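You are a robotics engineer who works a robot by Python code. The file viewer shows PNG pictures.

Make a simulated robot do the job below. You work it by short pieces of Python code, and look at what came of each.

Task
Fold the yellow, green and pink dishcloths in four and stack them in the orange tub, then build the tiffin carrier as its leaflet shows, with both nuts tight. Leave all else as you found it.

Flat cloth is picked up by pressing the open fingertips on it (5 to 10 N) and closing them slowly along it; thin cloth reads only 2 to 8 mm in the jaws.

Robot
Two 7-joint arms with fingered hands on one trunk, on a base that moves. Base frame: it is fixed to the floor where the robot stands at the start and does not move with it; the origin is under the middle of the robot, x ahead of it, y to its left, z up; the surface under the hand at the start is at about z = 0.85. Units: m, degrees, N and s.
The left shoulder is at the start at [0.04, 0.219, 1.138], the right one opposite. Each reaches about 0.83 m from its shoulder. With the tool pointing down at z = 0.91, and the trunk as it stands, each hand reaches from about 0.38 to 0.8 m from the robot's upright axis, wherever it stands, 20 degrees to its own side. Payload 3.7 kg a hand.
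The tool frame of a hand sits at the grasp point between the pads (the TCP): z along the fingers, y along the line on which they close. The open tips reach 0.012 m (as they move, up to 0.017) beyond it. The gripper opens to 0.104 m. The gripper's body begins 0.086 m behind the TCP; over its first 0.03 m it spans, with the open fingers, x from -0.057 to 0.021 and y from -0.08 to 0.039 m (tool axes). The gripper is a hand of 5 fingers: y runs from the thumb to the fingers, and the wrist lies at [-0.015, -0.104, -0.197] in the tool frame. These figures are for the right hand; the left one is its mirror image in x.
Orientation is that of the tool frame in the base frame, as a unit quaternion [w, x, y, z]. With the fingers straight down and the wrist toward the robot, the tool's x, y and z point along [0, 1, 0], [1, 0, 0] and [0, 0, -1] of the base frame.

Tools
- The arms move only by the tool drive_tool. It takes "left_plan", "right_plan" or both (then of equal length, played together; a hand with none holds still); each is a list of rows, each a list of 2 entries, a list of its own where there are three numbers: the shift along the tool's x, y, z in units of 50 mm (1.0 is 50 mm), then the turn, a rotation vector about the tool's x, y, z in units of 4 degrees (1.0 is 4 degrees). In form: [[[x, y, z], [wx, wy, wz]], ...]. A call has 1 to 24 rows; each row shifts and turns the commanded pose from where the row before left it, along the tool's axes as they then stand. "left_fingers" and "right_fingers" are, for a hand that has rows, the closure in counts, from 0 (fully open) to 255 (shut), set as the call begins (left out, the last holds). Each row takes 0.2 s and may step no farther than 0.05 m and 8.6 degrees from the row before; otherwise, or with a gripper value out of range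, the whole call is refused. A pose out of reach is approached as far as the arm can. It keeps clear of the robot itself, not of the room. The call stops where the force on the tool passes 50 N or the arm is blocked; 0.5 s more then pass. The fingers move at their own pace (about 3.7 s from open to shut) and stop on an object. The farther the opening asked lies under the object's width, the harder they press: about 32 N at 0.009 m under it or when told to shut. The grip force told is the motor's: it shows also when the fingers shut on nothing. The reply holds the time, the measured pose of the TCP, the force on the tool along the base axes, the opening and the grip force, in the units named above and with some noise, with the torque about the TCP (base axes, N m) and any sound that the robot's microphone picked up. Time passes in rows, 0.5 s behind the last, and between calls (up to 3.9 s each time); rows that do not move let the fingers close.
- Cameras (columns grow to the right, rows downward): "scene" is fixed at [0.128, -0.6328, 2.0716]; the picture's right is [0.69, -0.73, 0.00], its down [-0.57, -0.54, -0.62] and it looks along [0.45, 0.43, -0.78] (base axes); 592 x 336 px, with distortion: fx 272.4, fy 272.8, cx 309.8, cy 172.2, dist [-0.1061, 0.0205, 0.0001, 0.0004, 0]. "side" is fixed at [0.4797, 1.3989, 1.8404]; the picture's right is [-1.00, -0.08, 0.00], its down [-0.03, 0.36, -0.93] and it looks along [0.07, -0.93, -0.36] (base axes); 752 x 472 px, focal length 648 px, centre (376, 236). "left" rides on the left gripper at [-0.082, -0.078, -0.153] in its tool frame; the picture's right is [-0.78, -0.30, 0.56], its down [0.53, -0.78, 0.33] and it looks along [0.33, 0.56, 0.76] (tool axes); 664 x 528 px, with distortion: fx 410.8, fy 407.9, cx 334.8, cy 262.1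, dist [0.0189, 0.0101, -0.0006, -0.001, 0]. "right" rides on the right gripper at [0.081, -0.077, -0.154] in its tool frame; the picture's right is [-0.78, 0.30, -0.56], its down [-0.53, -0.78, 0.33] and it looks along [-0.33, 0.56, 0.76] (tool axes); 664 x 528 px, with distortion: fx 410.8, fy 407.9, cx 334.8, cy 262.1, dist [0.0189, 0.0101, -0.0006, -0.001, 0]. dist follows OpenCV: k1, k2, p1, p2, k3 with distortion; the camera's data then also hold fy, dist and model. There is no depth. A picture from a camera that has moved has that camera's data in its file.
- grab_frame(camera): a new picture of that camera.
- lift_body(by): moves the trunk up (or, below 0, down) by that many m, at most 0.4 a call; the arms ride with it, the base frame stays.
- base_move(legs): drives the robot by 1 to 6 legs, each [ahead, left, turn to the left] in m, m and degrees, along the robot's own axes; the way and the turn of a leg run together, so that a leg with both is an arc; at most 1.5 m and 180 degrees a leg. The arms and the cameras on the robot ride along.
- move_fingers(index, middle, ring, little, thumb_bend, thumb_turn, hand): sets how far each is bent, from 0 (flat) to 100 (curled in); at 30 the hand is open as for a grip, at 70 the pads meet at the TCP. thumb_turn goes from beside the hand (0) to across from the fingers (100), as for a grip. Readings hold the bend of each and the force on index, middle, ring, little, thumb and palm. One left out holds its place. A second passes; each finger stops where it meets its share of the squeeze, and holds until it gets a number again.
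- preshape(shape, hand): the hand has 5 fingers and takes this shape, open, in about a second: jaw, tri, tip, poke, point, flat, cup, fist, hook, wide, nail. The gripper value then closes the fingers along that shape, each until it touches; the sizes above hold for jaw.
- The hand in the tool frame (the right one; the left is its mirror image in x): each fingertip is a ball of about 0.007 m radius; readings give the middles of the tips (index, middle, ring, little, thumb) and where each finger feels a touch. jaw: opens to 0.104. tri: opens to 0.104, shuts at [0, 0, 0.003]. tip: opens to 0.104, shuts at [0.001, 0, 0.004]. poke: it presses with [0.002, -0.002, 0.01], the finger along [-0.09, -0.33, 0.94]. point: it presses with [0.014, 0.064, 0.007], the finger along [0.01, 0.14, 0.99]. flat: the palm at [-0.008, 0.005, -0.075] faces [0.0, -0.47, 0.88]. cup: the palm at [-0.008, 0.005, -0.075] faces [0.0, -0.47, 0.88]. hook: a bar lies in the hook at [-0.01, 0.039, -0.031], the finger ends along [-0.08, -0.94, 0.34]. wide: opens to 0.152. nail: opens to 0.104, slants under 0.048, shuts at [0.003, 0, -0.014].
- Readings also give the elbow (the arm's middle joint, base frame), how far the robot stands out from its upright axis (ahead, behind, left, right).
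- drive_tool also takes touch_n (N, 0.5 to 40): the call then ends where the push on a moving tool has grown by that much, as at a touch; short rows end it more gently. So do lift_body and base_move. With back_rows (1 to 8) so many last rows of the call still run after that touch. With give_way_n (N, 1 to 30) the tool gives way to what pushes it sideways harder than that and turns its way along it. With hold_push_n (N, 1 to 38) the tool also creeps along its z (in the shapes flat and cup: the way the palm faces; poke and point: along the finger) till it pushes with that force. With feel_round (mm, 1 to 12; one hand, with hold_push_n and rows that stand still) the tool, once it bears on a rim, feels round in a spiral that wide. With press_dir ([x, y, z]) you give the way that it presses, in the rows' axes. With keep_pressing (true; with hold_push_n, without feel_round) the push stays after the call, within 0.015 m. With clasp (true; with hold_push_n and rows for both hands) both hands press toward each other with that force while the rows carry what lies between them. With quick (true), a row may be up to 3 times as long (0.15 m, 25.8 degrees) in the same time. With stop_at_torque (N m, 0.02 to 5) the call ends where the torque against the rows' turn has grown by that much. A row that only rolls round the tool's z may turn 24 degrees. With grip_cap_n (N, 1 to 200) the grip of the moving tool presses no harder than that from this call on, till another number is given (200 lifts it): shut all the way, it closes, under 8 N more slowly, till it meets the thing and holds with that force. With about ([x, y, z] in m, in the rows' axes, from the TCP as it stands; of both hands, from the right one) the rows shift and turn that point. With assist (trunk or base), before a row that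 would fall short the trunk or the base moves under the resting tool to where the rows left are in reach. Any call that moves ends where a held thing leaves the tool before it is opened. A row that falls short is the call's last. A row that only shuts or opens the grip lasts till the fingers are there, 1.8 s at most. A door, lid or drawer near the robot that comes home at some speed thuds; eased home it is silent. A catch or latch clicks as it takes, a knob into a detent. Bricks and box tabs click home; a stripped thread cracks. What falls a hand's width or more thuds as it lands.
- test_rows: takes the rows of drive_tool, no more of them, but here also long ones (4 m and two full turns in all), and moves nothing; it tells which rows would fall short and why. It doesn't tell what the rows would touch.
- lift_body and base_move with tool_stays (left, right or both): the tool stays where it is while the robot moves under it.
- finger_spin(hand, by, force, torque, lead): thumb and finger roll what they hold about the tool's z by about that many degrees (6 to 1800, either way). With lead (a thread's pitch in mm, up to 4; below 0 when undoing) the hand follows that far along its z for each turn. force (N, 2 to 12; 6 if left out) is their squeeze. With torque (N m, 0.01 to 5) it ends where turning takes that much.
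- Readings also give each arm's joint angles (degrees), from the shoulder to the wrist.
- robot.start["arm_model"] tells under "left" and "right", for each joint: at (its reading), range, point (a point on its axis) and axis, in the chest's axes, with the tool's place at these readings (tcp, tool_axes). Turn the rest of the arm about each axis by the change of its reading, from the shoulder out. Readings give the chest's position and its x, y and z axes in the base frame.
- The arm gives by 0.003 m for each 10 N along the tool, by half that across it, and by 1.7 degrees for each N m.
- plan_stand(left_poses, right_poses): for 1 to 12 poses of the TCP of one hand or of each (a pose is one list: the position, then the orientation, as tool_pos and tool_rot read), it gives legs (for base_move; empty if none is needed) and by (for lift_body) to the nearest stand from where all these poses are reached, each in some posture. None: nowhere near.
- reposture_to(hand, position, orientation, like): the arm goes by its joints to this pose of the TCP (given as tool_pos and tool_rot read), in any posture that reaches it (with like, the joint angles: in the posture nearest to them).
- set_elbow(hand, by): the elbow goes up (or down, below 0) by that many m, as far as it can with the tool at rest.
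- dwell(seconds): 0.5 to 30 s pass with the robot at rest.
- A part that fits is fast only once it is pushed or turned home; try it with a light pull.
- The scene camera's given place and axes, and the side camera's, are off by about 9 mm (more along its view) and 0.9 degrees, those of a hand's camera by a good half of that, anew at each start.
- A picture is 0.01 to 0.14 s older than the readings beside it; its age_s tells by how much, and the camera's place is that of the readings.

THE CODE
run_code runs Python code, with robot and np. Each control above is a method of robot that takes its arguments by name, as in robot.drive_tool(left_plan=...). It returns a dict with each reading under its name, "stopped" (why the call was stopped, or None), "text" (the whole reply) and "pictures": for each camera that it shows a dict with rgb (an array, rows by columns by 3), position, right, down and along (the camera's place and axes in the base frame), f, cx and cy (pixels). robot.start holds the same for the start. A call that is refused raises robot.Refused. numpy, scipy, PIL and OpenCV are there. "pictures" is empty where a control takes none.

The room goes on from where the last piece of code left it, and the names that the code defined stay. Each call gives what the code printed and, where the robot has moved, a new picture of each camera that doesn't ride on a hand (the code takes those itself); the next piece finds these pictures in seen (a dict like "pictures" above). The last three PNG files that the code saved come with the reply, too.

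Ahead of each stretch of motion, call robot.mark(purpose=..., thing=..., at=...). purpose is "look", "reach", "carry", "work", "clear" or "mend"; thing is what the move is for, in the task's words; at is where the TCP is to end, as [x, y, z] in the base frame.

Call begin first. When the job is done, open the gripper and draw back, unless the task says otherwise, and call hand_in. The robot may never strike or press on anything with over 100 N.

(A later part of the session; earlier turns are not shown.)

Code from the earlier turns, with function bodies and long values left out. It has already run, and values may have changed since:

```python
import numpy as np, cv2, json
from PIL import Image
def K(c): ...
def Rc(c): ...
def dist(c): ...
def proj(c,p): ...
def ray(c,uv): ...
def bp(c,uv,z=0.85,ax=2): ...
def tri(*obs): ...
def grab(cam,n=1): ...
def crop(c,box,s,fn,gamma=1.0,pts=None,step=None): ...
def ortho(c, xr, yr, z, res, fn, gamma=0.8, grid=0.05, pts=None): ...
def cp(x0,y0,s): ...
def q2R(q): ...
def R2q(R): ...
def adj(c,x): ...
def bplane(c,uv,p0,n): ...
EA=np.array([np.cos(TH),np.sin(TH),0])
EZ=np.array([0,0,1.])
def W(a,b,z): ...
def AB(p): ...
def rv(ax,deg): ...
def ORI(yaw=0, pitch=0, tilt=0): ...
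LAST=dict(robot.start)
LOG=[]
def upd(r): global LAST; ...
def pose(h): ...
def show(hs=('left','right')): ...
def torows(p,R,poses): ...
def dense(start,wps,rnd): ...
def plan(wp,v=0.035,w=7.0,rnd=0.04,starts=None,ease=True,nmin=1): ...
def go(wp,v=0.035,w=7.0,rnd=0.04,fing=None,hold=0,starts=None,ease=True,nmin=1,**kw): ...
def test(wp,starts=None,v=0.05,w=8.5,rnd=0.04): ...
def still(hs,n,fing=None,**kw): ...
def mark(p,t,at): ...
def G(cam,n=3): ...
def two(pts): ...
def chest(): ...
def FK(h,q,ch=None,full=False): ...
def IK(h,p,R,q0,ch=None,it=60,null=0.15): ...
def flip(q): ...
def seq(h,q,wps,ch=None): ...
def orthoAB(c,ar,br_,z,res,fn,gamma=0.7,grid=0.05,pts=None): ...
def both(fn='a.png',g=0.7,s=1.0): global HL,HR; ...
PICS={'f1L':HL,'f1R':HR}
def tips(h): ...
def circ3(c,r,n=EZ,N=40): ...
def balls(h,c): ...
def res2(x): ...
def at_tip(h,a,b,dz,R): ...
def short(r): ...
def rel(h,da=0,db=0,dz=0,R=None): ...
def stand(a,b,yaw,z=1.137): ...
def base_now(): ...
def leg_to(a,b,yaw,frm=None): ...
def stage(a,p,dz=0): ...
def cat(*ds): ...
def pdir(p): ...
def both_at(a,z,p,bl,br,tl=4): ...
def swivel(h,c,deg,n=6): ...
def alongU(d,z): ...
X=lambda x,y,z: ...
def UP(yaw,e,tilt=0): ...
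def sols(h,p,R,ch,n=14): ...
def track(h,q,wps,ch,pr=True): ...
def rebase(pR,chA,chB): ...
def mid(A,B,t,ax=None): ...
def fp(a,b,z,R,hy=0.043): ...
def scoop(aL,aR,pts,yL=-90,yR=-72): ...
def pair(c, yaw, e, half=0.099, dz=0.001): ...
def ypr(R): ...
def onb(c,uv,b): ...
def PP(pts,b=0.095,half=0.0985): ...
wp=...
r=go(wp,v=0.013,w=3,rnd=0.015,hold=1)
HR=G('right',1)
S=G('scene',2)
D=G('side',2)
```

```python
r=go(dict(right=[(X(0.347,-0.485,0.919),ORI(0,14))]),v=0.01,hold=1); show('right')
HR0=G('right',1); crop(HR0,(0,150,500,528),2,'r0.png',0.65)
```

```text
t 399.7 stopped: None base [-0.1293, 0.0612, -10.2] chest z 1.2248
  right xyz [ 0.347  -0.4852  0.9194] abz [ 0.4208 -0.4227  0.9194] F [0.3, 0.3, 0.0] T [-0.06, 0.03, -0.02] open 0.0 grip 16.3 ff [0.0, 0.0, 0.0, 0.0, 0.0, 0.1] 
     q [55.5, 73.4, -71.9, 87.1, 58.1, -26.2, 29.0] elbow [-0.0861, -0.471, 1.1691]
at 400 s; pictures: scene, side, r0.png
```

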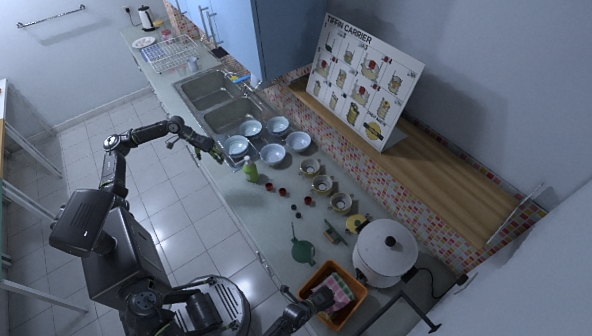

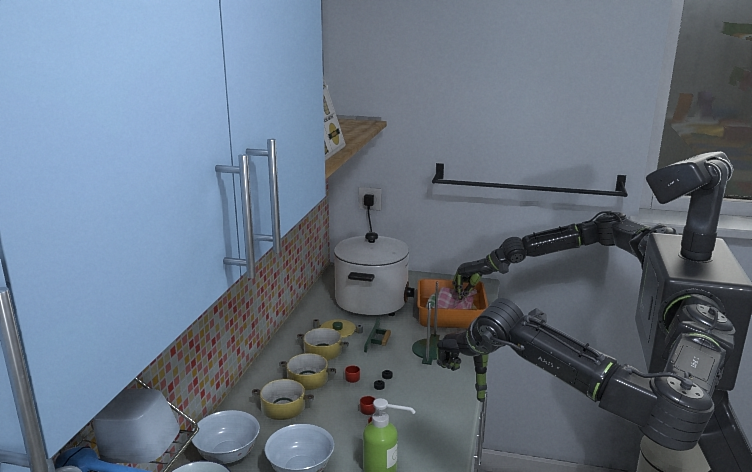

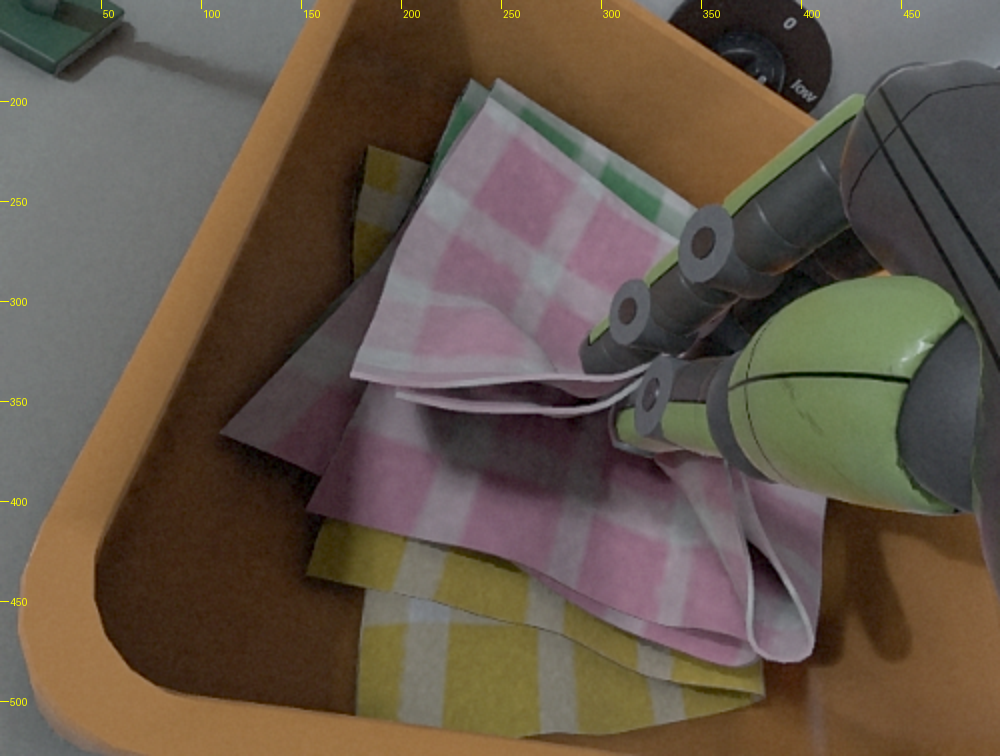

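```python
mark('clear','pink dishcloth',X(0.32,-0.45,1.06))
r=still('right',4,fing={'right':185})
r=go(dict(right=[(X(0.337,-0.485,0.965),ORI(0,10)),(X(0.32,-0.45,1.06),ORI(6,10))]),v=0.022,w=4,rnd=0.02); show('right')
HR=G('right',2); S=G('scene',3); D=G('side',2)
crop(HR,(0,150,500,528),2.2,'r.png',0.65); crop(D,(405,245,505,330),8,'d.png',0.7)
ortho(HR,(0.25,0.52),(-0.63,-0.37),0.89,0.0003,'o.png')
```

```text
t 404.8 stopped: None base [-0.1293, 0.0612, -10.2] chest z 1.2248
  right xyz [ 0.3197 -0.4494  1.06  ] abz [ 0.3881 -0.3918  1.06  ] F [0.2, 0.2, 0.0] T [-0.04, 0.0, -0.02] open 0.0289 grip 0.1 ff [0.0, 0.0, 0.0, 0.0, 0.1, 0.0] 
     q [68.4, 80.4, -63.3, 100.0, 75.6, -49.9, 15.7] elbow [-0.112, -0.478, 1.208]
at 408 s; pictures: scene, side, r.png, d.png, o.png
```

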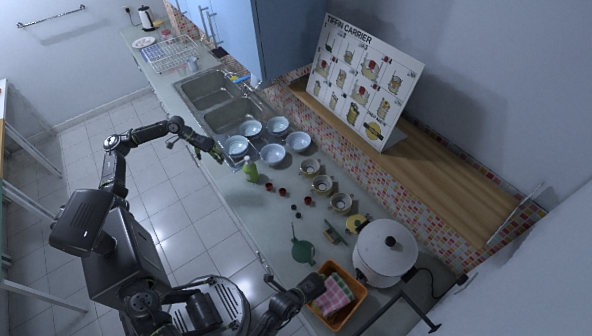

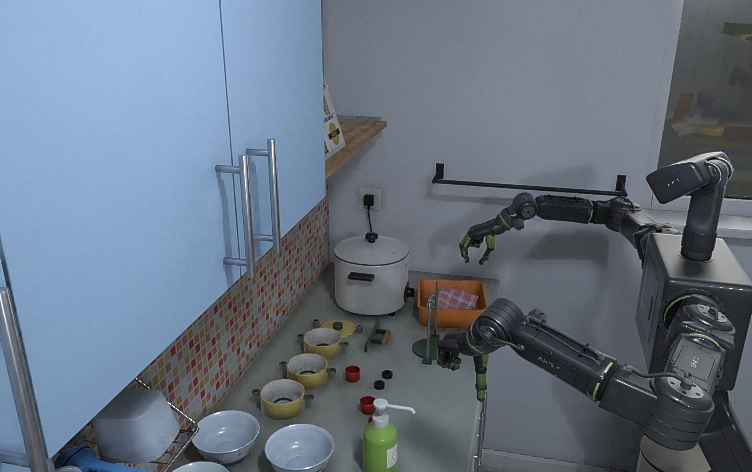

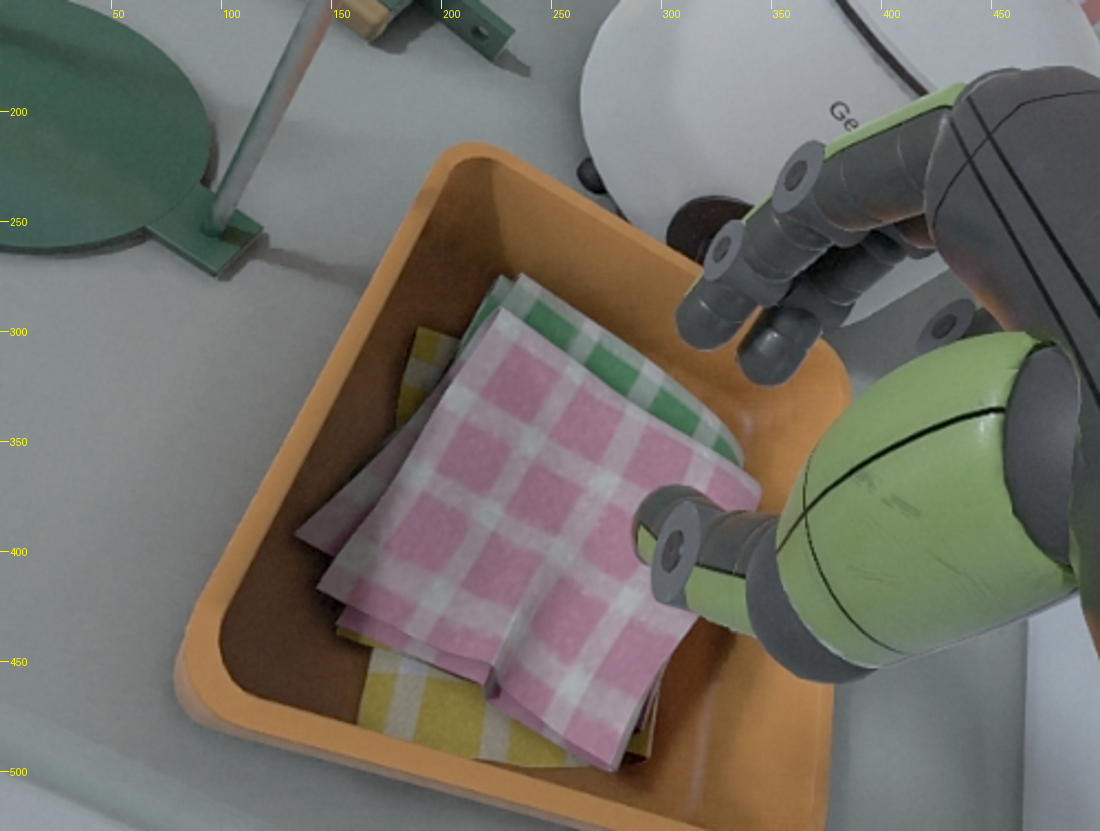

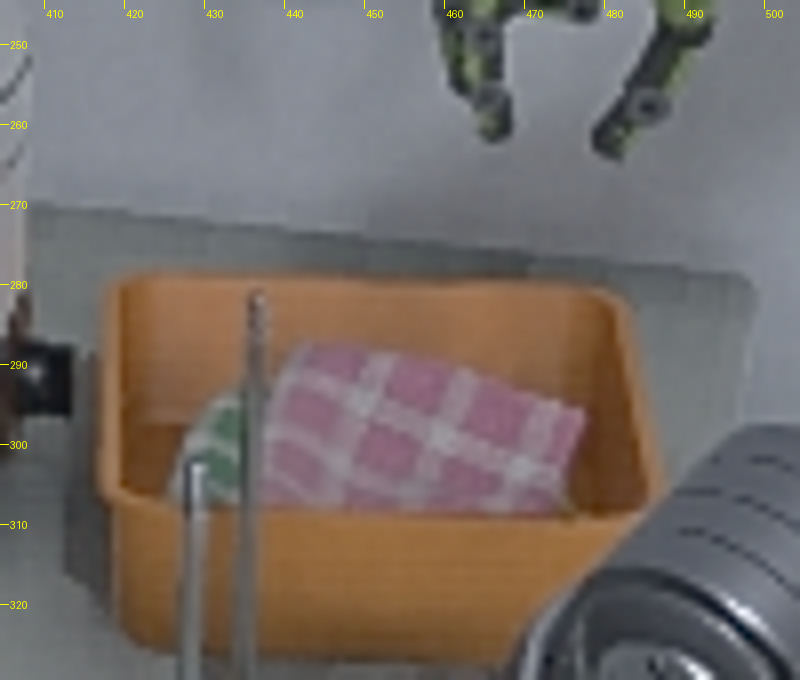

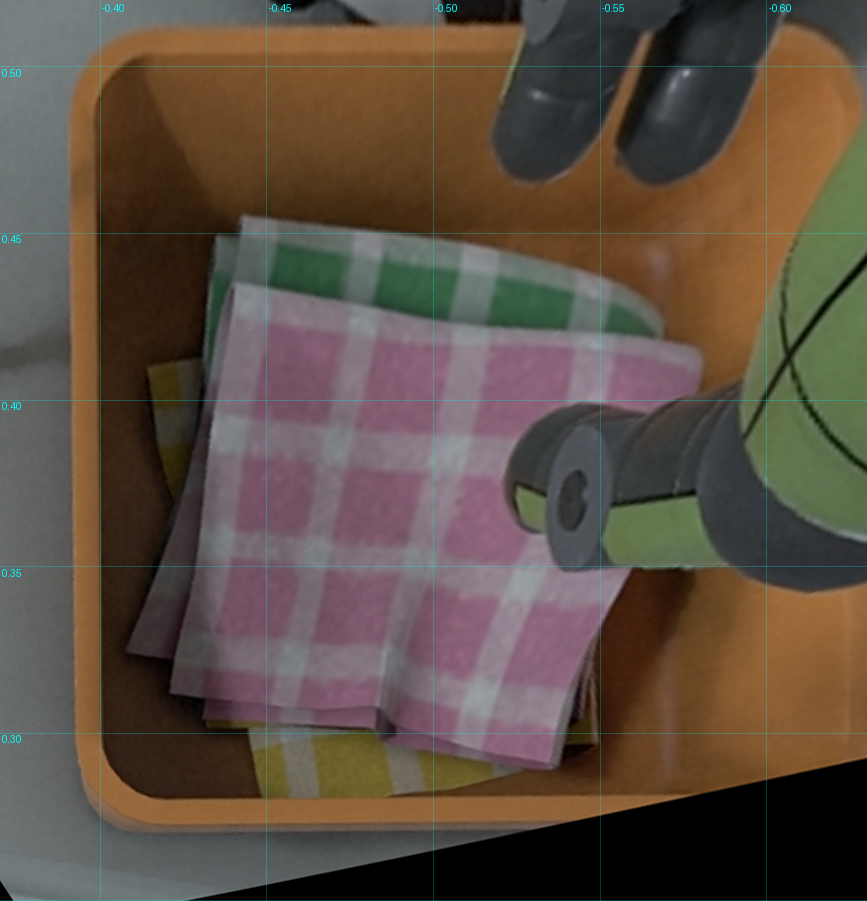

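```python
print(type(PICS), len(PICS), list(PICS.keys()) if isinstance(PICS,dict) else '')
S=G('scene',8); D=G('side',6); HL=G('left',3); HR=G('right',3)
crop(S,(300,5,432,158),7,'s.png',1.0)
both('a.png')
crop(D,(250,300,460,425),5,'d.png',0.8)
```

```text
<class 'dict'> 2 ['f1L', 'f1R']
at 419 s; pictures: s.png, a.png, d.png
```

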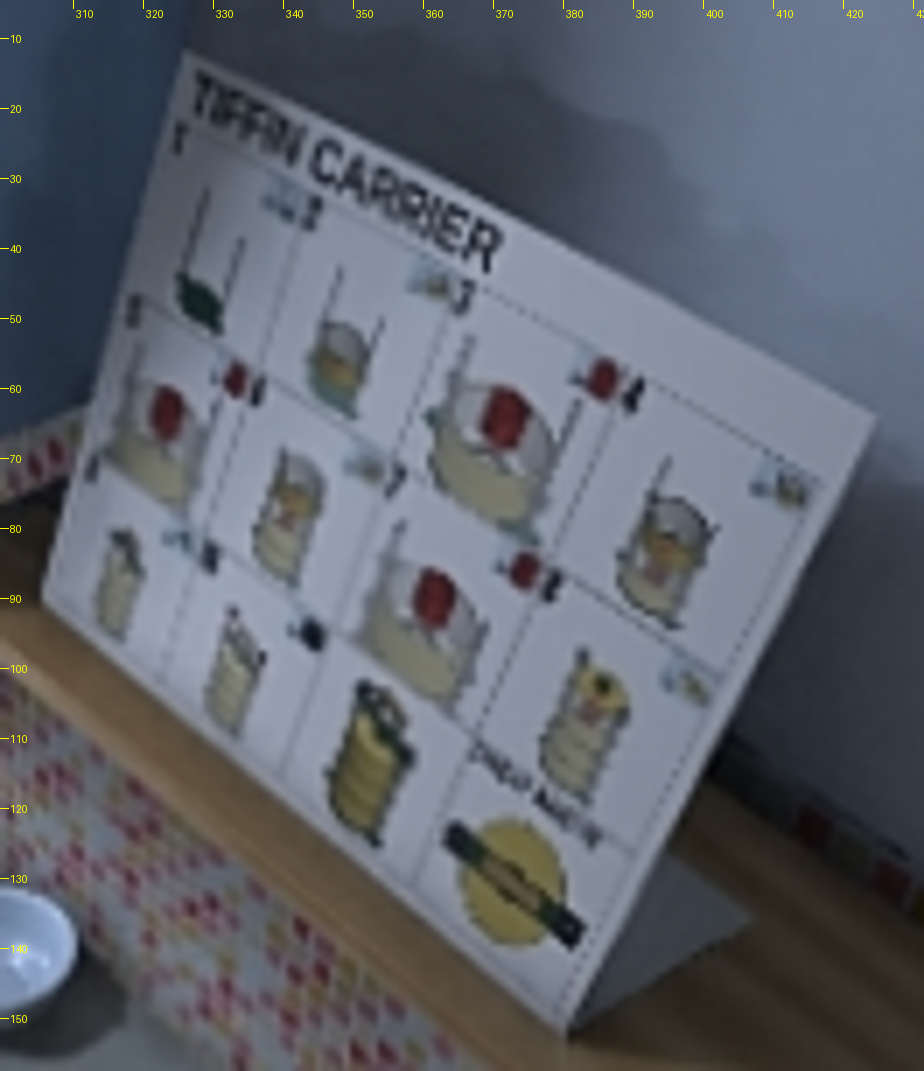

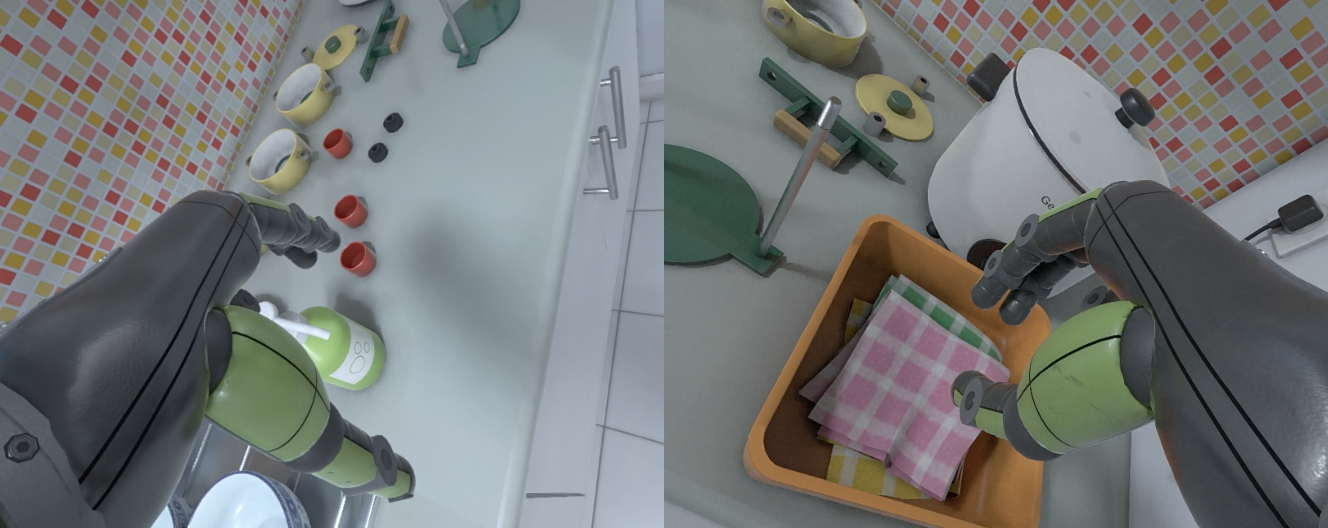

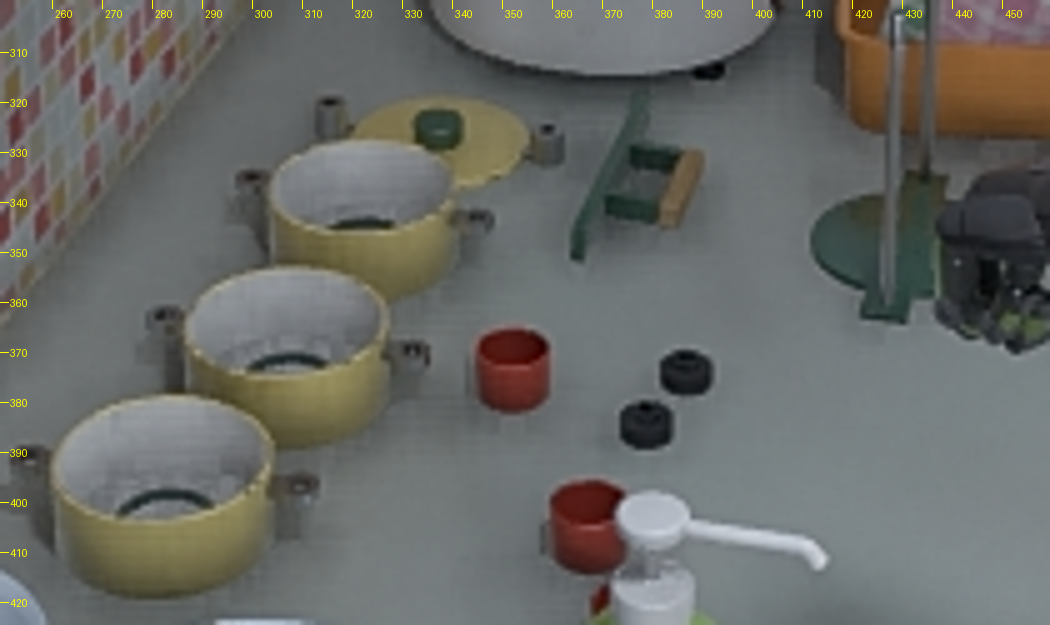

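```python
crop(S,(150,255,270,336),8,'s.png',0.7)
print(robot.start['stands out'] if 'stands out' in robot.start else '')
print(sorted(set(tuple(l['stands out']) for l in LOG),key=lambda x:x[0])[:3], min(l['stands out'][2] for l in LOG), min(l['stands out'][3] for l in LOG), min(l['stands out'][1] for l in LOG))
f=FK('left',np.array(LAST['left_joint angles']),chest(),True); P=f[2]
print(np.round([AB(p) for p in P],3)); print(np.linalg.norm(P[3]-P[1]),np.linalg.norm(P[5]-P[3]), np.linalg.norm(f[0]-P[5]))
crop(D,(305,70,400,185),8,'d.png',0.9)
```

```text
[0.66, 0.36, 0.41, 0.57]
[(0.4, 0.36, 0.52, 0.41), (0.43, 0.36, 0.52, 0.43), (0.43, 0.36, 0.53, 0.53)] 0.41 0.27 0.29
[[-0.094  0.191  1.225]
 [-0.093  0.26   1.225]
 [-0.07   0.352  1.231]
 [ 0.004  0.561  1.25 ]
 [ 0.095  0.539  1.27 ]
 [ 0.27   0.453  1.309]
 [ 0.293  0.424  1.268]]
0.31777515516305743 0.2935659325507563 0.22372302705975453
at 419 s; pictures: s.png, d.png
```

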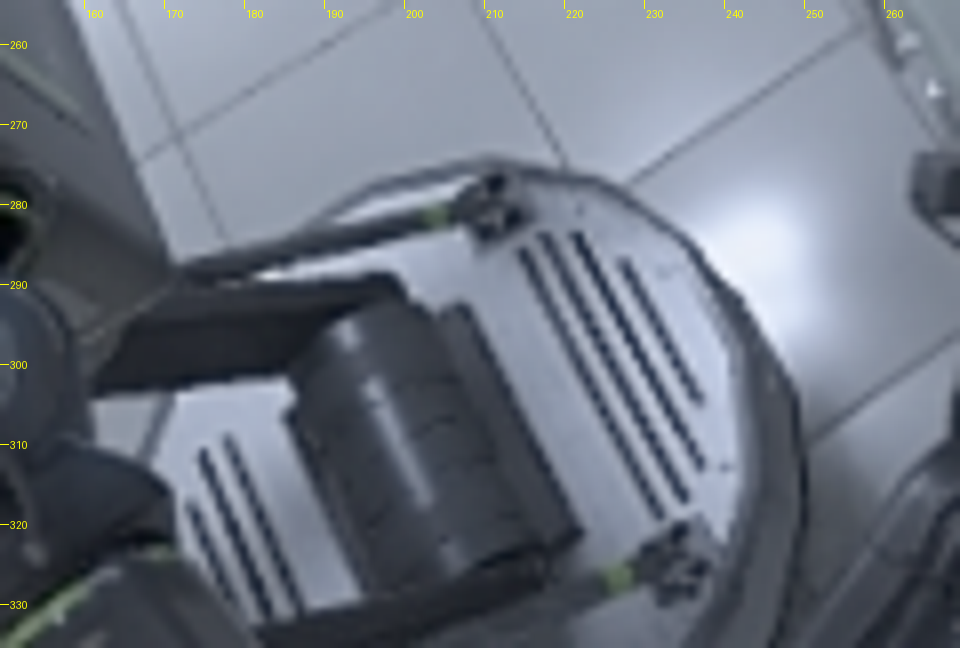

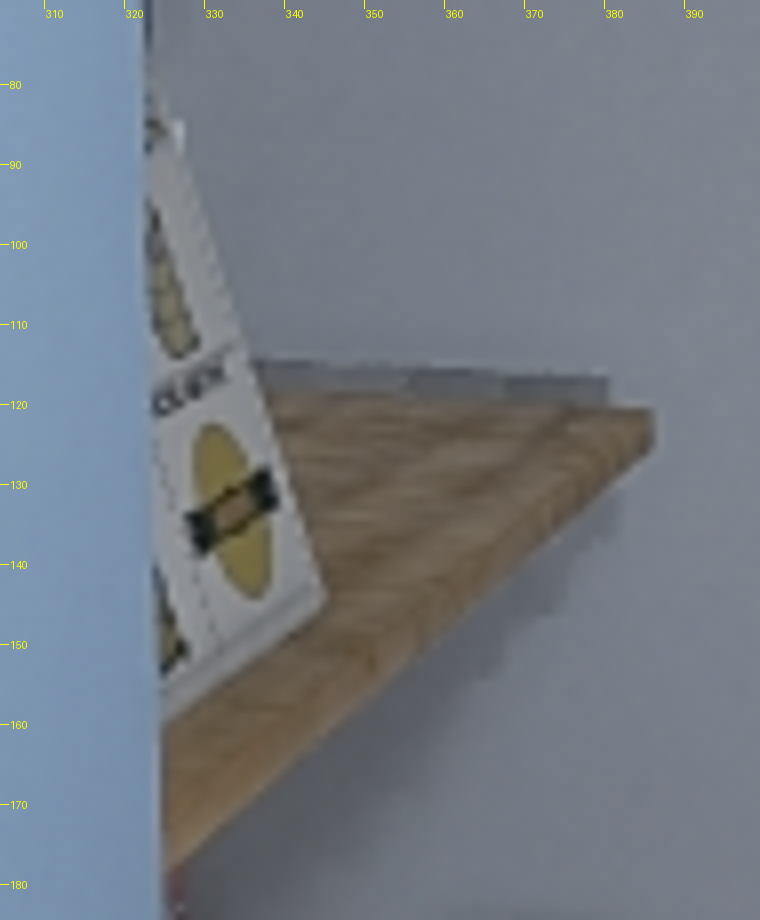

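```python
p,res=tri((S,(380.6,152)),(D,(345.5,144.5))); print('leaflet BR',AB(p),res); zb=p[2]
print('BL',AB(bp(S,(305.5,90),zb)[0]))
p2,res=tri((S,(424,64.5)),(D,(318,60))); print('TR?',AB(p2),res)
print('shelf front', AB(bp(S,(483,248),zb)[0]),AB(bp(S,(288,86),zb)[0]))
c0=base_now()[0]
for z in (0.03,0.1,0.2,0.28):
    print(z,[round(float(np.linalg.norm((bp(S,uv,z)[0]-c0)[:2])),3) for uv in [(195,278),(210,274),(226,277.5),(236,285),(242,292),(249.5,305),(250,320),(247,335)]])
# reach search
def reach_margin(h,p,R,ch):
    sh=FK(h,np.array([90,40,-80,60,90,-60,0.]),ch,True)[2][1]
    w=p+R@np.array([0.015 if h=='left' else -0.015,-0.104,-0.197])
    return np.linalg.norm(w-sh)
tins=dict(A=(0.799,0.1775),B=(0.7815,0.0435),C=(0.7875,-0.103),lid=(0.7825,-0.2365))
for st in [(0.0,-0.05,-45),(0.01,-0.1,-45),(0.01,-0.15,-45),(0.01,-0.12,-60),(0.01,-0.1,-30),(0.01,-0.15,-75)]:
    for zc in (1.10,):
        ch=stand(*st,z=zc)
        print(st,zc,[round(reach_margin('left',W(a,b,0.885),ORI(-90,0),ch),3) for a,b in tins.values()],'frame',[round(reach_margin('left',W(0.48,-0.187,z),ORI(0,0),ch),3) for z in (0.885,1.1)], AB(FK('left',np.array([90,40,-80,60,90,-60,0.]),ch,True)[2][1]))
```

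```text
leaflet BR [ 0.7588 -0.2693  1.4235] [0.0015 0.0015]
BL [0.7691 0.1541 1.4235]
TR? [ 0.846  -0.267   1.6763] [0.0286 0.0286]
shelf front [ 0.733  -0.6689  1.4235] [0.7291 0.2217 1.4235]
0.03 [0.367, 0.348, 0.31, 0.277, 0.261, 0.255, 0.243, 0.246]
0.1 [0.333, 0.32, 0.292, 0.269, 0.26, 0.263, 0.257, 0.262]
0.2 [0.286, 0.283, 0.27, 0.261, 0.262, 0.277, 0.279, 0.286]
0.28 [0.249, 0.255, 0.257, 0.259, 0.267, 0.29, 0.296, 0.306]
(0.0, -0.05, -45) 1.1 [np.float64(0.664), np.float64(0.618), np.float64(0.625), np.float64(0.651)] frame [np.float64(0.318), np.float64(0.373)] [0.1823 0.0794 1.1004]
(0.01, -0.1, -45) 1.1 [np.float64(0.671), np.float64(0.616), np.float64(0.611), np.float64(0.627)] frame [np.float64(0.273), np.float64(0.336)] [0.1923 0.0294 1.1004]
(0.01, -0.15, -45) 1.1 [np.float64(0.691), np.float64(0.627), np.float64(0.611), np.float64(0.616)] frame [np.float64(0.239), np.float64(0.309)] [ 0.1923 -0.0206  1.1004]
(0.01, -0.12, -60) 1.1 [np.float64(0.677), np.float64(0.608), np.float64(0.585), np.float64(0.585)] frame [np.float64(0.204), np.float64(0.283)] [ 0.2196 -0.0422  1.1004]
(0.01, -0.1, -30) 1.1 [np.float64(0.694), np.float64(0.649), np.float64(0.654), np.float64(0.677)] frame [np.float64(0.331), np.float64(0.385)] [0.1526 0.0722 1.1004]
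(0.01, -0.15, -75) 1.1 [np.float64(0.712), np.float64(0.628), np.float64(0.585), np.float64(0.565)] frame [np.float64(0.151), np.float64(0.247)] [ 0.2326 -0.1291  1.1004]
at 419 s; pictures: none, as the robot has not moved
```

```python
def LO(yaw,t=10,p=0): # left hand, body leaning to its index side by t degrees
    return ORI(yaw,p)@rv([0,1,0],t)
print(ypr(LO(-80)),ypr(LO(10)))
ears=dict(A=3.7,B=0.4,C=-4.9,lid=0.4)
for st in [(0.0,-0.02,-45),(0.0,-0.05,-55),(0.0,0.0,-55),(0.0,0.03,-65),(0.01,0.0,-55),(0.0,0.0,-75),(0.0,0.05,-75),(0.01,0.05,-60)]:
    for zc in (1.225,1.14):
        ch=stand(*st,z=zc)
        print(st,zc,[float(round(reach_margin('left',W(a,b,0.88),LO(-80+ears[k]),ch),3)) for k,(a,b) in tins.items()],'frame',[float(round(reach_margin('left',W(0.48,-0.187,z),LO(10),ch),3)) for z in (0.885,1.06)], np.round(AB(FK('left',np.array([90,40,-80,60,90,-60,0.]),ch,True)[2][1]),2))
# max reach
q=np.array([90,40,-80,2,90,-60,0.]); 
for e in (2,10,20,30,40):
    q[3]=e; P=FK('left',q,ch,True)[2]; print(e,np.linalg.norm(P[5]-P[1]))
# door plane from left camera: line where doors meet the floor / handles
crop(HL,(480,0,664,528),2,'l.png',0.8); crop(HR,(0,0,300,300),3.5,'r.png',0.7)
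```

```text
(array([ 0.17, -0.98,  0.  ]), array([ 0.17,  0.03, -0.98])) (array([0.98, 0.17, 0.  ]), array([-0.03,  0.17, -0.98]))
(0.0, -0.02, -45) 1.225 [0.615, 0.582, 0.606, 0.632] frame [0.414, 0.39] [0.18 0.11 1.23]
(0.0, -0.02, -45) 1.14 [0.6, 0.566, 0.591, 0.618] frame [0.393, 0.405] [0.18 0.11 1.14]
(0.0, -0.05, -55) 1.225 [0.617, 0.57, 0.578, 0.592] frame [0.354, 0.325] [0.2  0.05 1.23]
(0.0, -0.05, -55) 1.14 [0.602, 0.554, 0.563, 0.576] frame [0.329, 0.344] [0.2  0.05 1.14]
(0.0, 0.0, -55) 1.225 [0.6, 0.564, 0.585, 0.609] frame [0.394, 0.368] [0.2  0.1  1.23]
(0.0, 0.0, -55) 1.14 [0.585, 0.547, 0.569, 0.594] frame [0.371, 0.385] [0.2  0.1  1.14]
(0.0, 0.03, -65) 1.225 [0.59, 0.551, 0.571, 0.595] frame [0.382, 0.356] [0.22 0.09 1.23]
(0.0, 0.03, -65) 1.14 [0.574, 0.535, 0.554, 0.579] frame [0.359, 0.373] [0.22 0.09 1.14]
(0.01, 0.0, -55) 1.225 [0.591, 0.554, 0.575, 0.6] frame [0.389, 0.363] [0.21 0.1  1.23]
(0.01, 0.0, -55) 1.14 [0.575, 0.537, 0.559, 0.585] frame [0.367, 0.38] [0.21 0.1  1.14]
(0.0, 0.0, -75) 1.225 [0.608, 0.555, 0.557, 0.566] frame [0.325, 0.294] [0.22 0.02 1.23]
(0.0, 0.0, -75) 1.14 [0.593, 0.539, 0.541, 0.549] frame [0.298, 0.314] [0.22 0.02 1.14]
(0.0, 0.05, -75) 1.225 [0.589, 0.547, 0.561, 0.582] frame [0.364, 0.336] [0.22 0.07 1.23]
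(0.0, 0.05, -75) 1.14 [0.574, 0.53, 0.545, 0.566] frame [0.34, 0.355] [0.22 0.07 1.14]
(0.01, 0.05, -60) 1.225 [0.575, 0.545, 0.574, 0.607] frame [0.413, 0.388] [0.22 0.13 1.23]
(0.01, 0.05, -60) 1.14 [0.559, 0.528, 0.558, 0.592] frame [0.392, 0.404] [0.22 0.13 1.14]
2 0.6105932159162236
10 0.6111659900913206
20 0.6077024337127405
30 0.5996213391169468
40 0.5869845149911344
at 419 s; pictures: l.png, r.png
```

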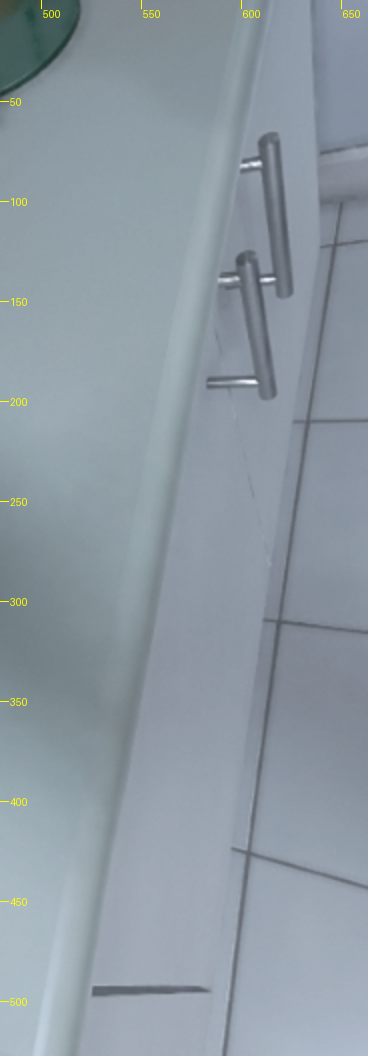

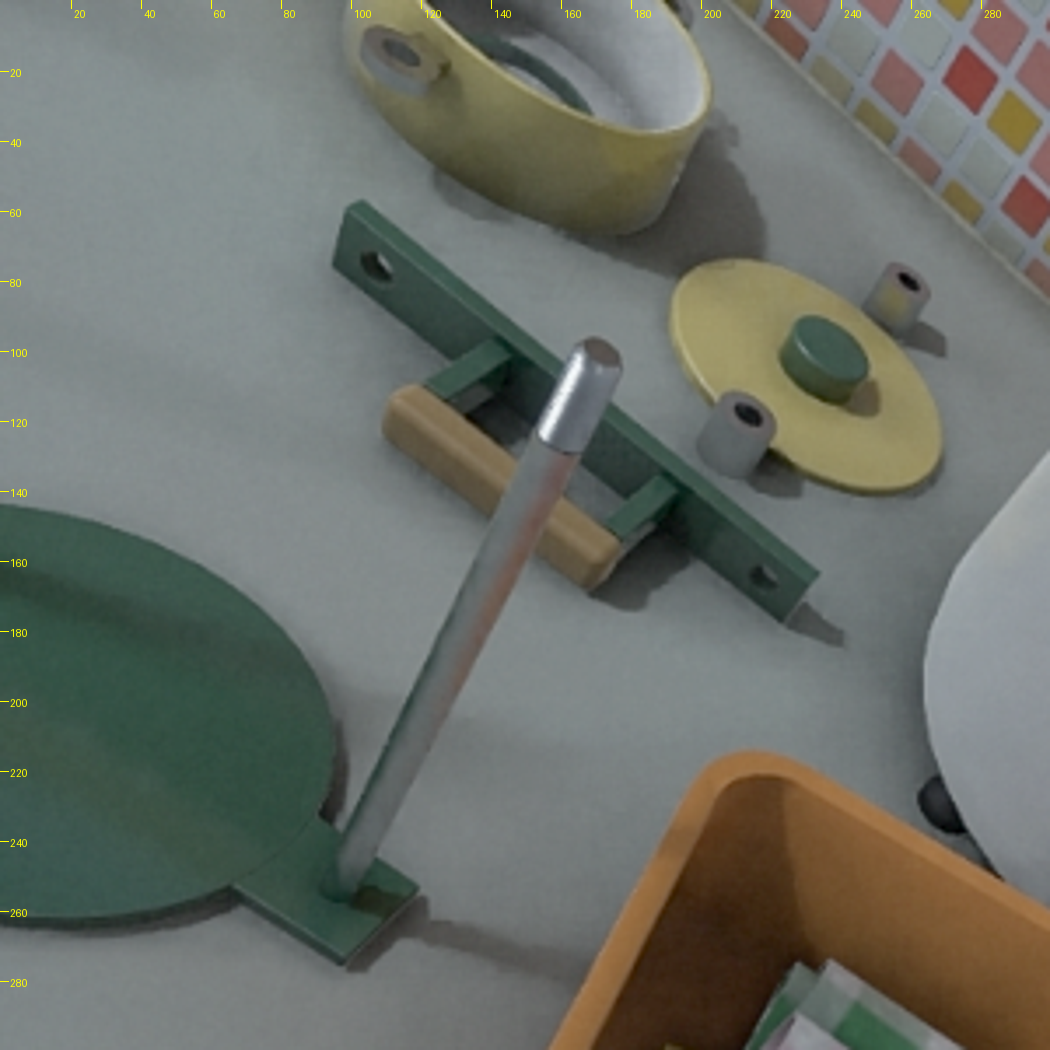

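```python
ST=(0.02,0.01,-55); chT=stand(*ST,z=1.225); ch=chest()
view=(W(0.235,-0.30,1.0),ORI(5,15)); vnow=rebase(view,chT,ch); print(AB(vnow[0]),ypr(vnow[1]))
look=(W(0.585,-0.12,1.365),ORI(0,60))
wp=dict(right=[(W(0.42,-0.33,1.18),ORI(4,25)),look])
q=track('right',np.array(LAST['right_joint angles']),wp['right']+[(W(0.36,-0.02,1.2),ORI(35,35)),vnow],ch)
def camof(h,p,R):
    c=dict(HR if h=='right' else HL); p0,R0_=pose(h); M=R@R0_.T
    c['position']=p+M@(c['position']-p0)
    for k in ('right','down','along'): c[k]=M@np.array(c[k])
    return c
c=camof('right',*look); print(AB(c['position']),proj(c,[W(0.77,0.154,1.425),W(0.76,-0.269,1.425),W(0.79,-0.045,1.50),W(0.87,0.154,1.72),W(0.86,-0.269,1.72)]))
c=camof('right',*view); print(AB(c['position']),proj(c,[W(0.48,-0.118,1.04),W(0.48,-0.256,1.04),W(0.48,-0.118,0.86),W(0.48,-0.256,0.86),W(0.48,-0.187,1.09)]))
```

```text
[0.2433 0.0338 0.9992] (array([0.49, 0.83, 0.26]), array([ 0.13,  0.22, -0.97]))
  right [ 0.42 -0.33  1.18] [ 77.  75. -57. 107.  63. -55.  31.] err 0.000 step 4 elb [-0.   -0.48  1.21] wr [ 0.24 -0.36  1.31]
  right [ 0.58 -0.12  1.36] [ 88.  29. -58.  82.   9. -53.  57.] err 0.000 step 6 elb [ 0.19 -0.32  1.23] wr [ 0.36 -0.14  1.37]
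  right [ 0.36 -0.02  1.2 ] [ 79.  48. -61. 126.  48. -56.  47.] err 0.000 step 8 elb [ 0.12 -0.41  1.19] wr [ 0.21 -0.15  1.3 ]
  right [0.24 0.03 1.  ] [ 66.  45. -78. 130.  51. -50.  30.] err 0.000 step 3 elb [ 0.12 -0.39  1.13] wr [ 0.18 -0.1   1.16]
[ 0.4137 -0.0424  1.377 ] [[ -49.6034  -17.2069]
 [ 422.5764  309.3925]
 [ 269.7168  107.0756]
 [ 202.9543 -206.3646]
 [ 499.3104   98.4661]]
[ 0.116  -0.2326  1.1297] [[241.8824 -76.7323]
 [382.5779  63.8699]
 [154.6034 110.6467]
 [268.5743 199.3308]
 [359.1564 -68.0234]]
at 419 s; pictures: none, as the robot has not moved
```

```python
look=(W(0.59,-0.16,1.365),ORI(0,60))
c=camof('right',*look); print(AB(c['position']),proj(c,[W(0.79,-0.045,1.50),W(0.775,-0.11,1.47),W(0.775,0.0,1.47)]))
view=(W(0.25,-0.29,1.035),ORI(5,32)); c=camof('right',*view); print(AB(c['position']),proj(c,[W(0.48,-0.118,1.04),W(0.48,-0.256,1.04),W(0.48,-0.118,0.86),W(0.48,-0.256,0.86),W(0.48,-0.187,1.09)]))
mark('look','leaflet',look[0])
r=go(dict(right=[(W(0.42,-0.33,1.18),ORI(4,25)),look]),v=0.045,w=8,rnd=0.06); print(short(r)); show('right')
LF=G('right',5); crop(LF,(0,0,480,330),2.8,'r.png',1.0)
```

```text
[ 0.4187 -0.0824  1.377 ] [[231.1782  74.0158]
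 [279.1659 148.3645]
 [159.7357  57.4741]]
[ 0.0982 -0.2254  1.1261] [[181.3137  64.1877]
 [312.2994 168.5109]
 [ 90.8344 220.3573]
 [211.0454 296.6922]
 [283.2252  70.6651]]
[]
t 421.6 stopped: None base [-0.1293, 0.0612, -10.2] chest z 1.2294
  right xyz [ 0.5577 -0.252   1.3649] abz [ 0.5911 -0.1586  1.3649] F [0.7, 0.2, 0.2] T [-0.04, 0.04, -0.03] open 0.0287 grip 0.1 ff [0.0, 0.2, 0.0, 0.0, 0.0, 0.0] 
     q [87.9, 33.8, -58.2, 82.7, 12.6, -48.7, 55.6] elbow [0.115, -0.3691, 1.2308]
at 424 s; pictures: scene, side, r.png
```

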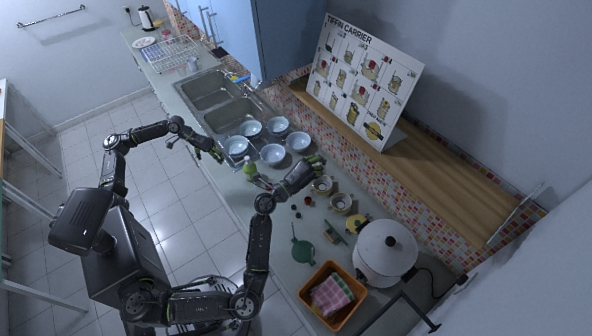

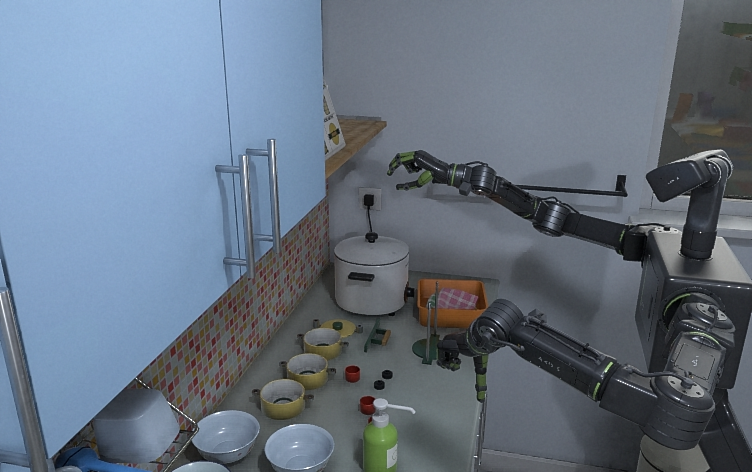

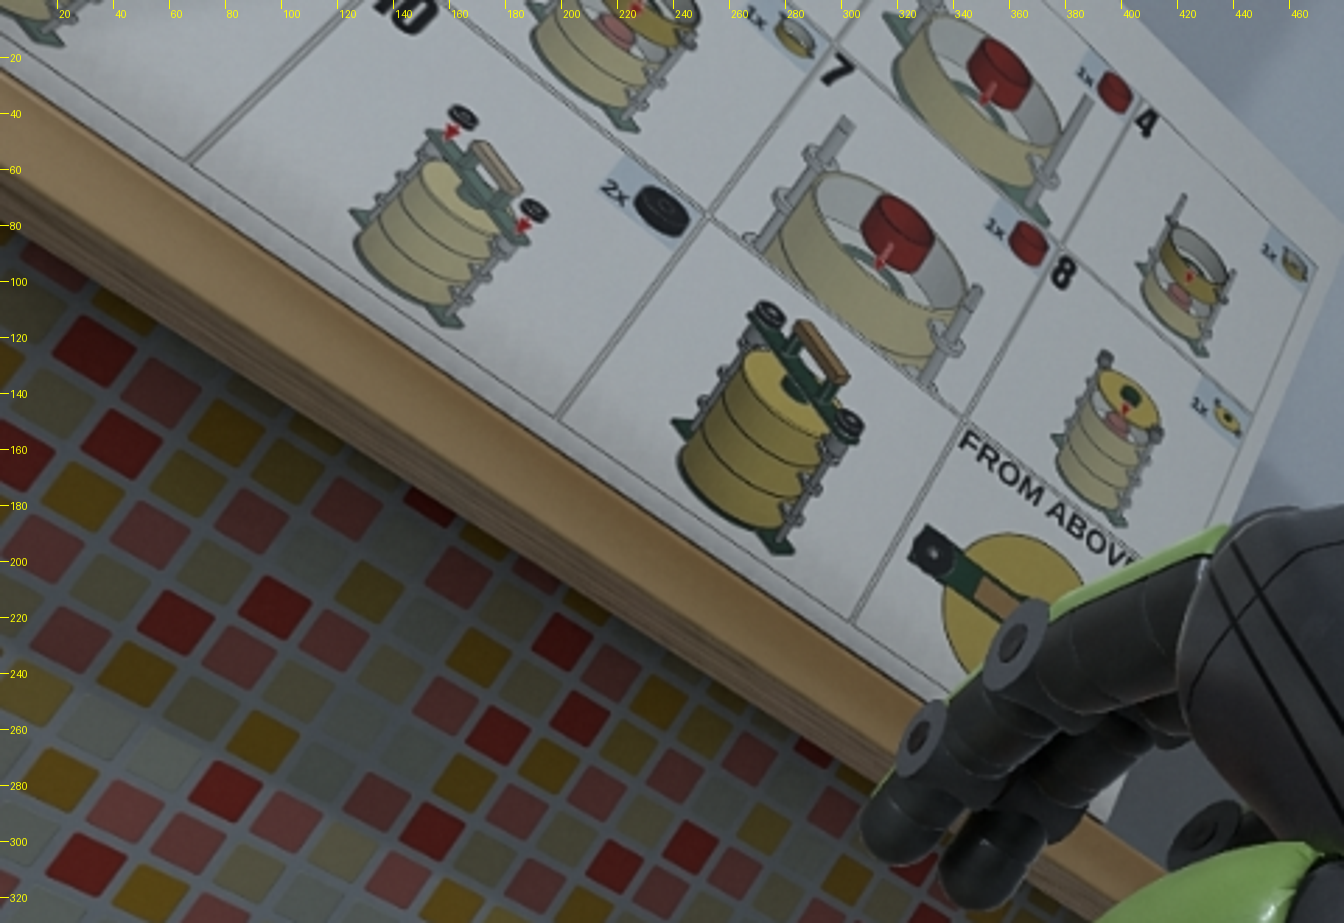

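```python
LF=G('right',10)
BL=W(0.7691,0.1541,1.4235); BR=W(0.7588,-0.2693,1.4235)
u=(BR-BL)/np.linalg.norm(BR-BL); n=np.cross(EZ,u); 
def rect(c,u0,u1,v0,v1,res,fn,lean=19,g=0.55):
    v=EZ*np.cos(np.radians(lean))+n*np.sin(np.radians(lean))
    U,V=np.meshgrid(np.arange(u0,u1,res),np.arange(v1,v0,-res))
    P=BL+U[...,None]*u+V[...,None]*v; uv=proj(c,P.reshape(-1,3)).reshape(*U.shape,2).astype(np.float32)
    im=cv2.remap(c['rgb'],uv[...,0],uv[...,1],cv2.INTER_LANCZOS4)
    im=((np.clip(im/160.,0,1))**g*255).astype(np.uint8); Image.fromarray(im).save(fn)
print(n@EA)
rect(LF,0.10,0.33,0.0,0.115,0.00017,'r.png')
rect(LF,0.17,0.225,0.07,0.115,0.00007,'r2.png',g=0.4)
rect(LF,0.2,0.43,0.09,0.3,0.00022,'r3.png')
```

```text
0.9997042327808666
at 429 s; pictures: r.png, r2.png, r3.png
```

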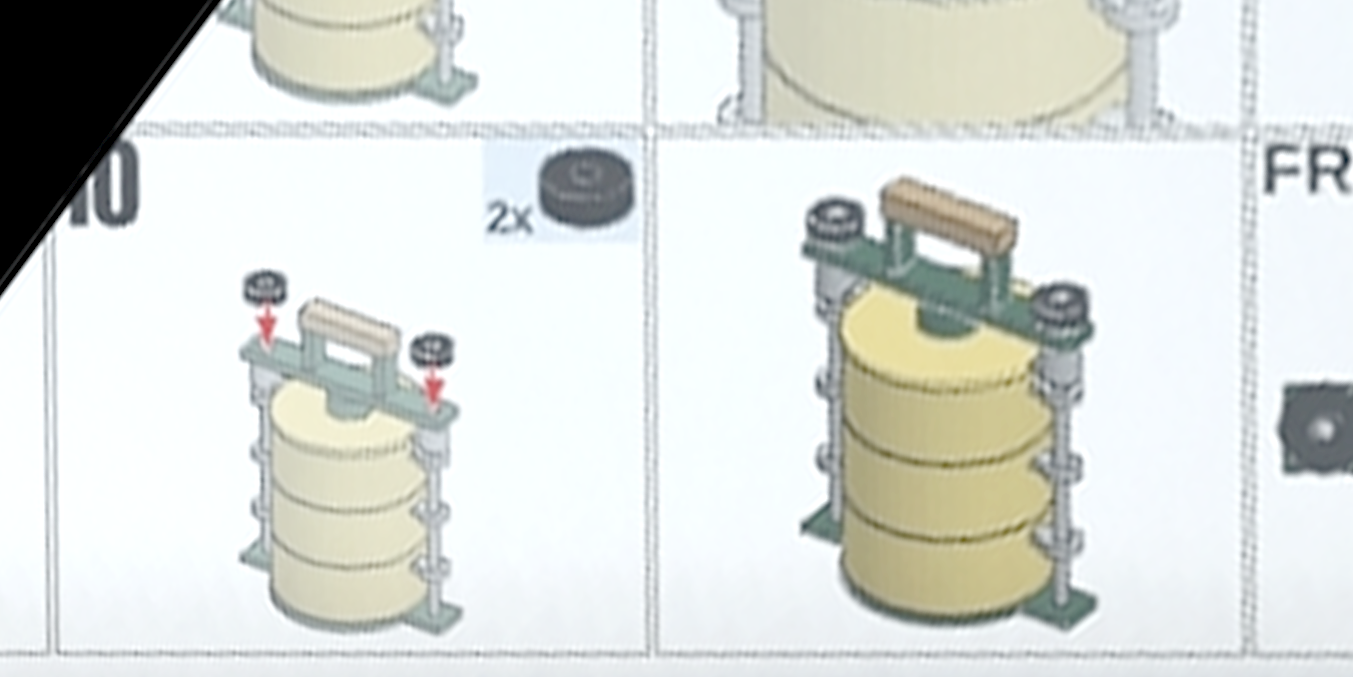

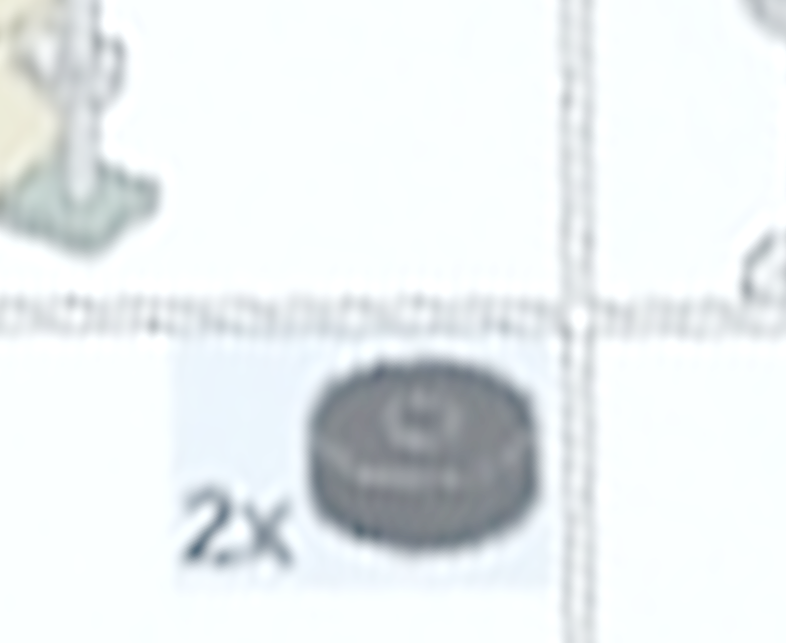

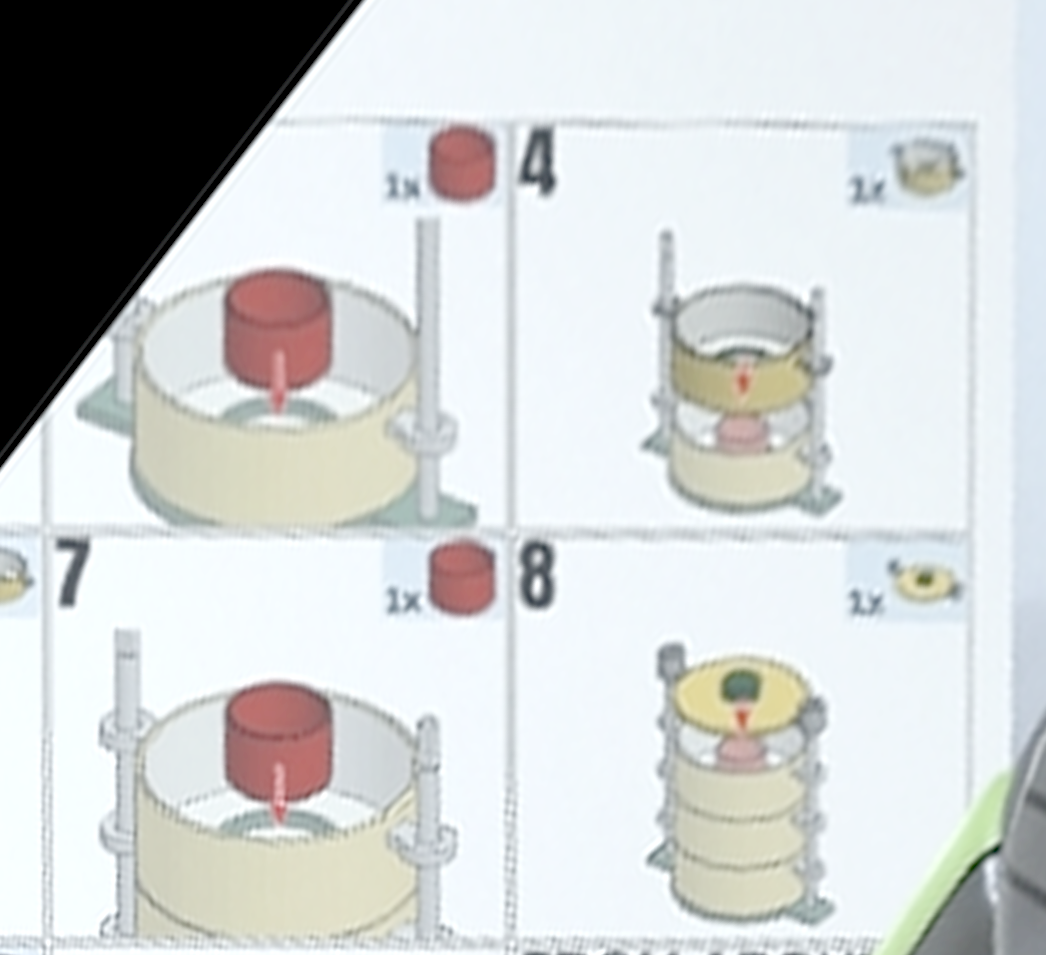

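```python
LF=G('right',16)
rect(LF,0.230,0.292,0.045,0.092,0.000055,'r.png',g=0.6)
rect(LF,0.135,0.185,0.032,0.075,0.000055,'r2.png',g=0.6)
HL=G('left',8); D=G('side',10)
a=crop(HL,(360,105,412,170),12,'l.png',0.45); b=crop(D,(368,364,398,394),26,'d.png',0.45)
im=Image.new('RGB',(a.size[0]+b.size[0],780)); im.paste(a,(0,0)); im.paste(b,(a.size[0],0)); im.save('n.png')
Image.open('r.png').save('r.png'); Image.open('r2.png').save('r2.png'); Image.open('n.png').save('n.png')
```

```text
at 445 s; pictures: r.png, r2.png, n.png
```

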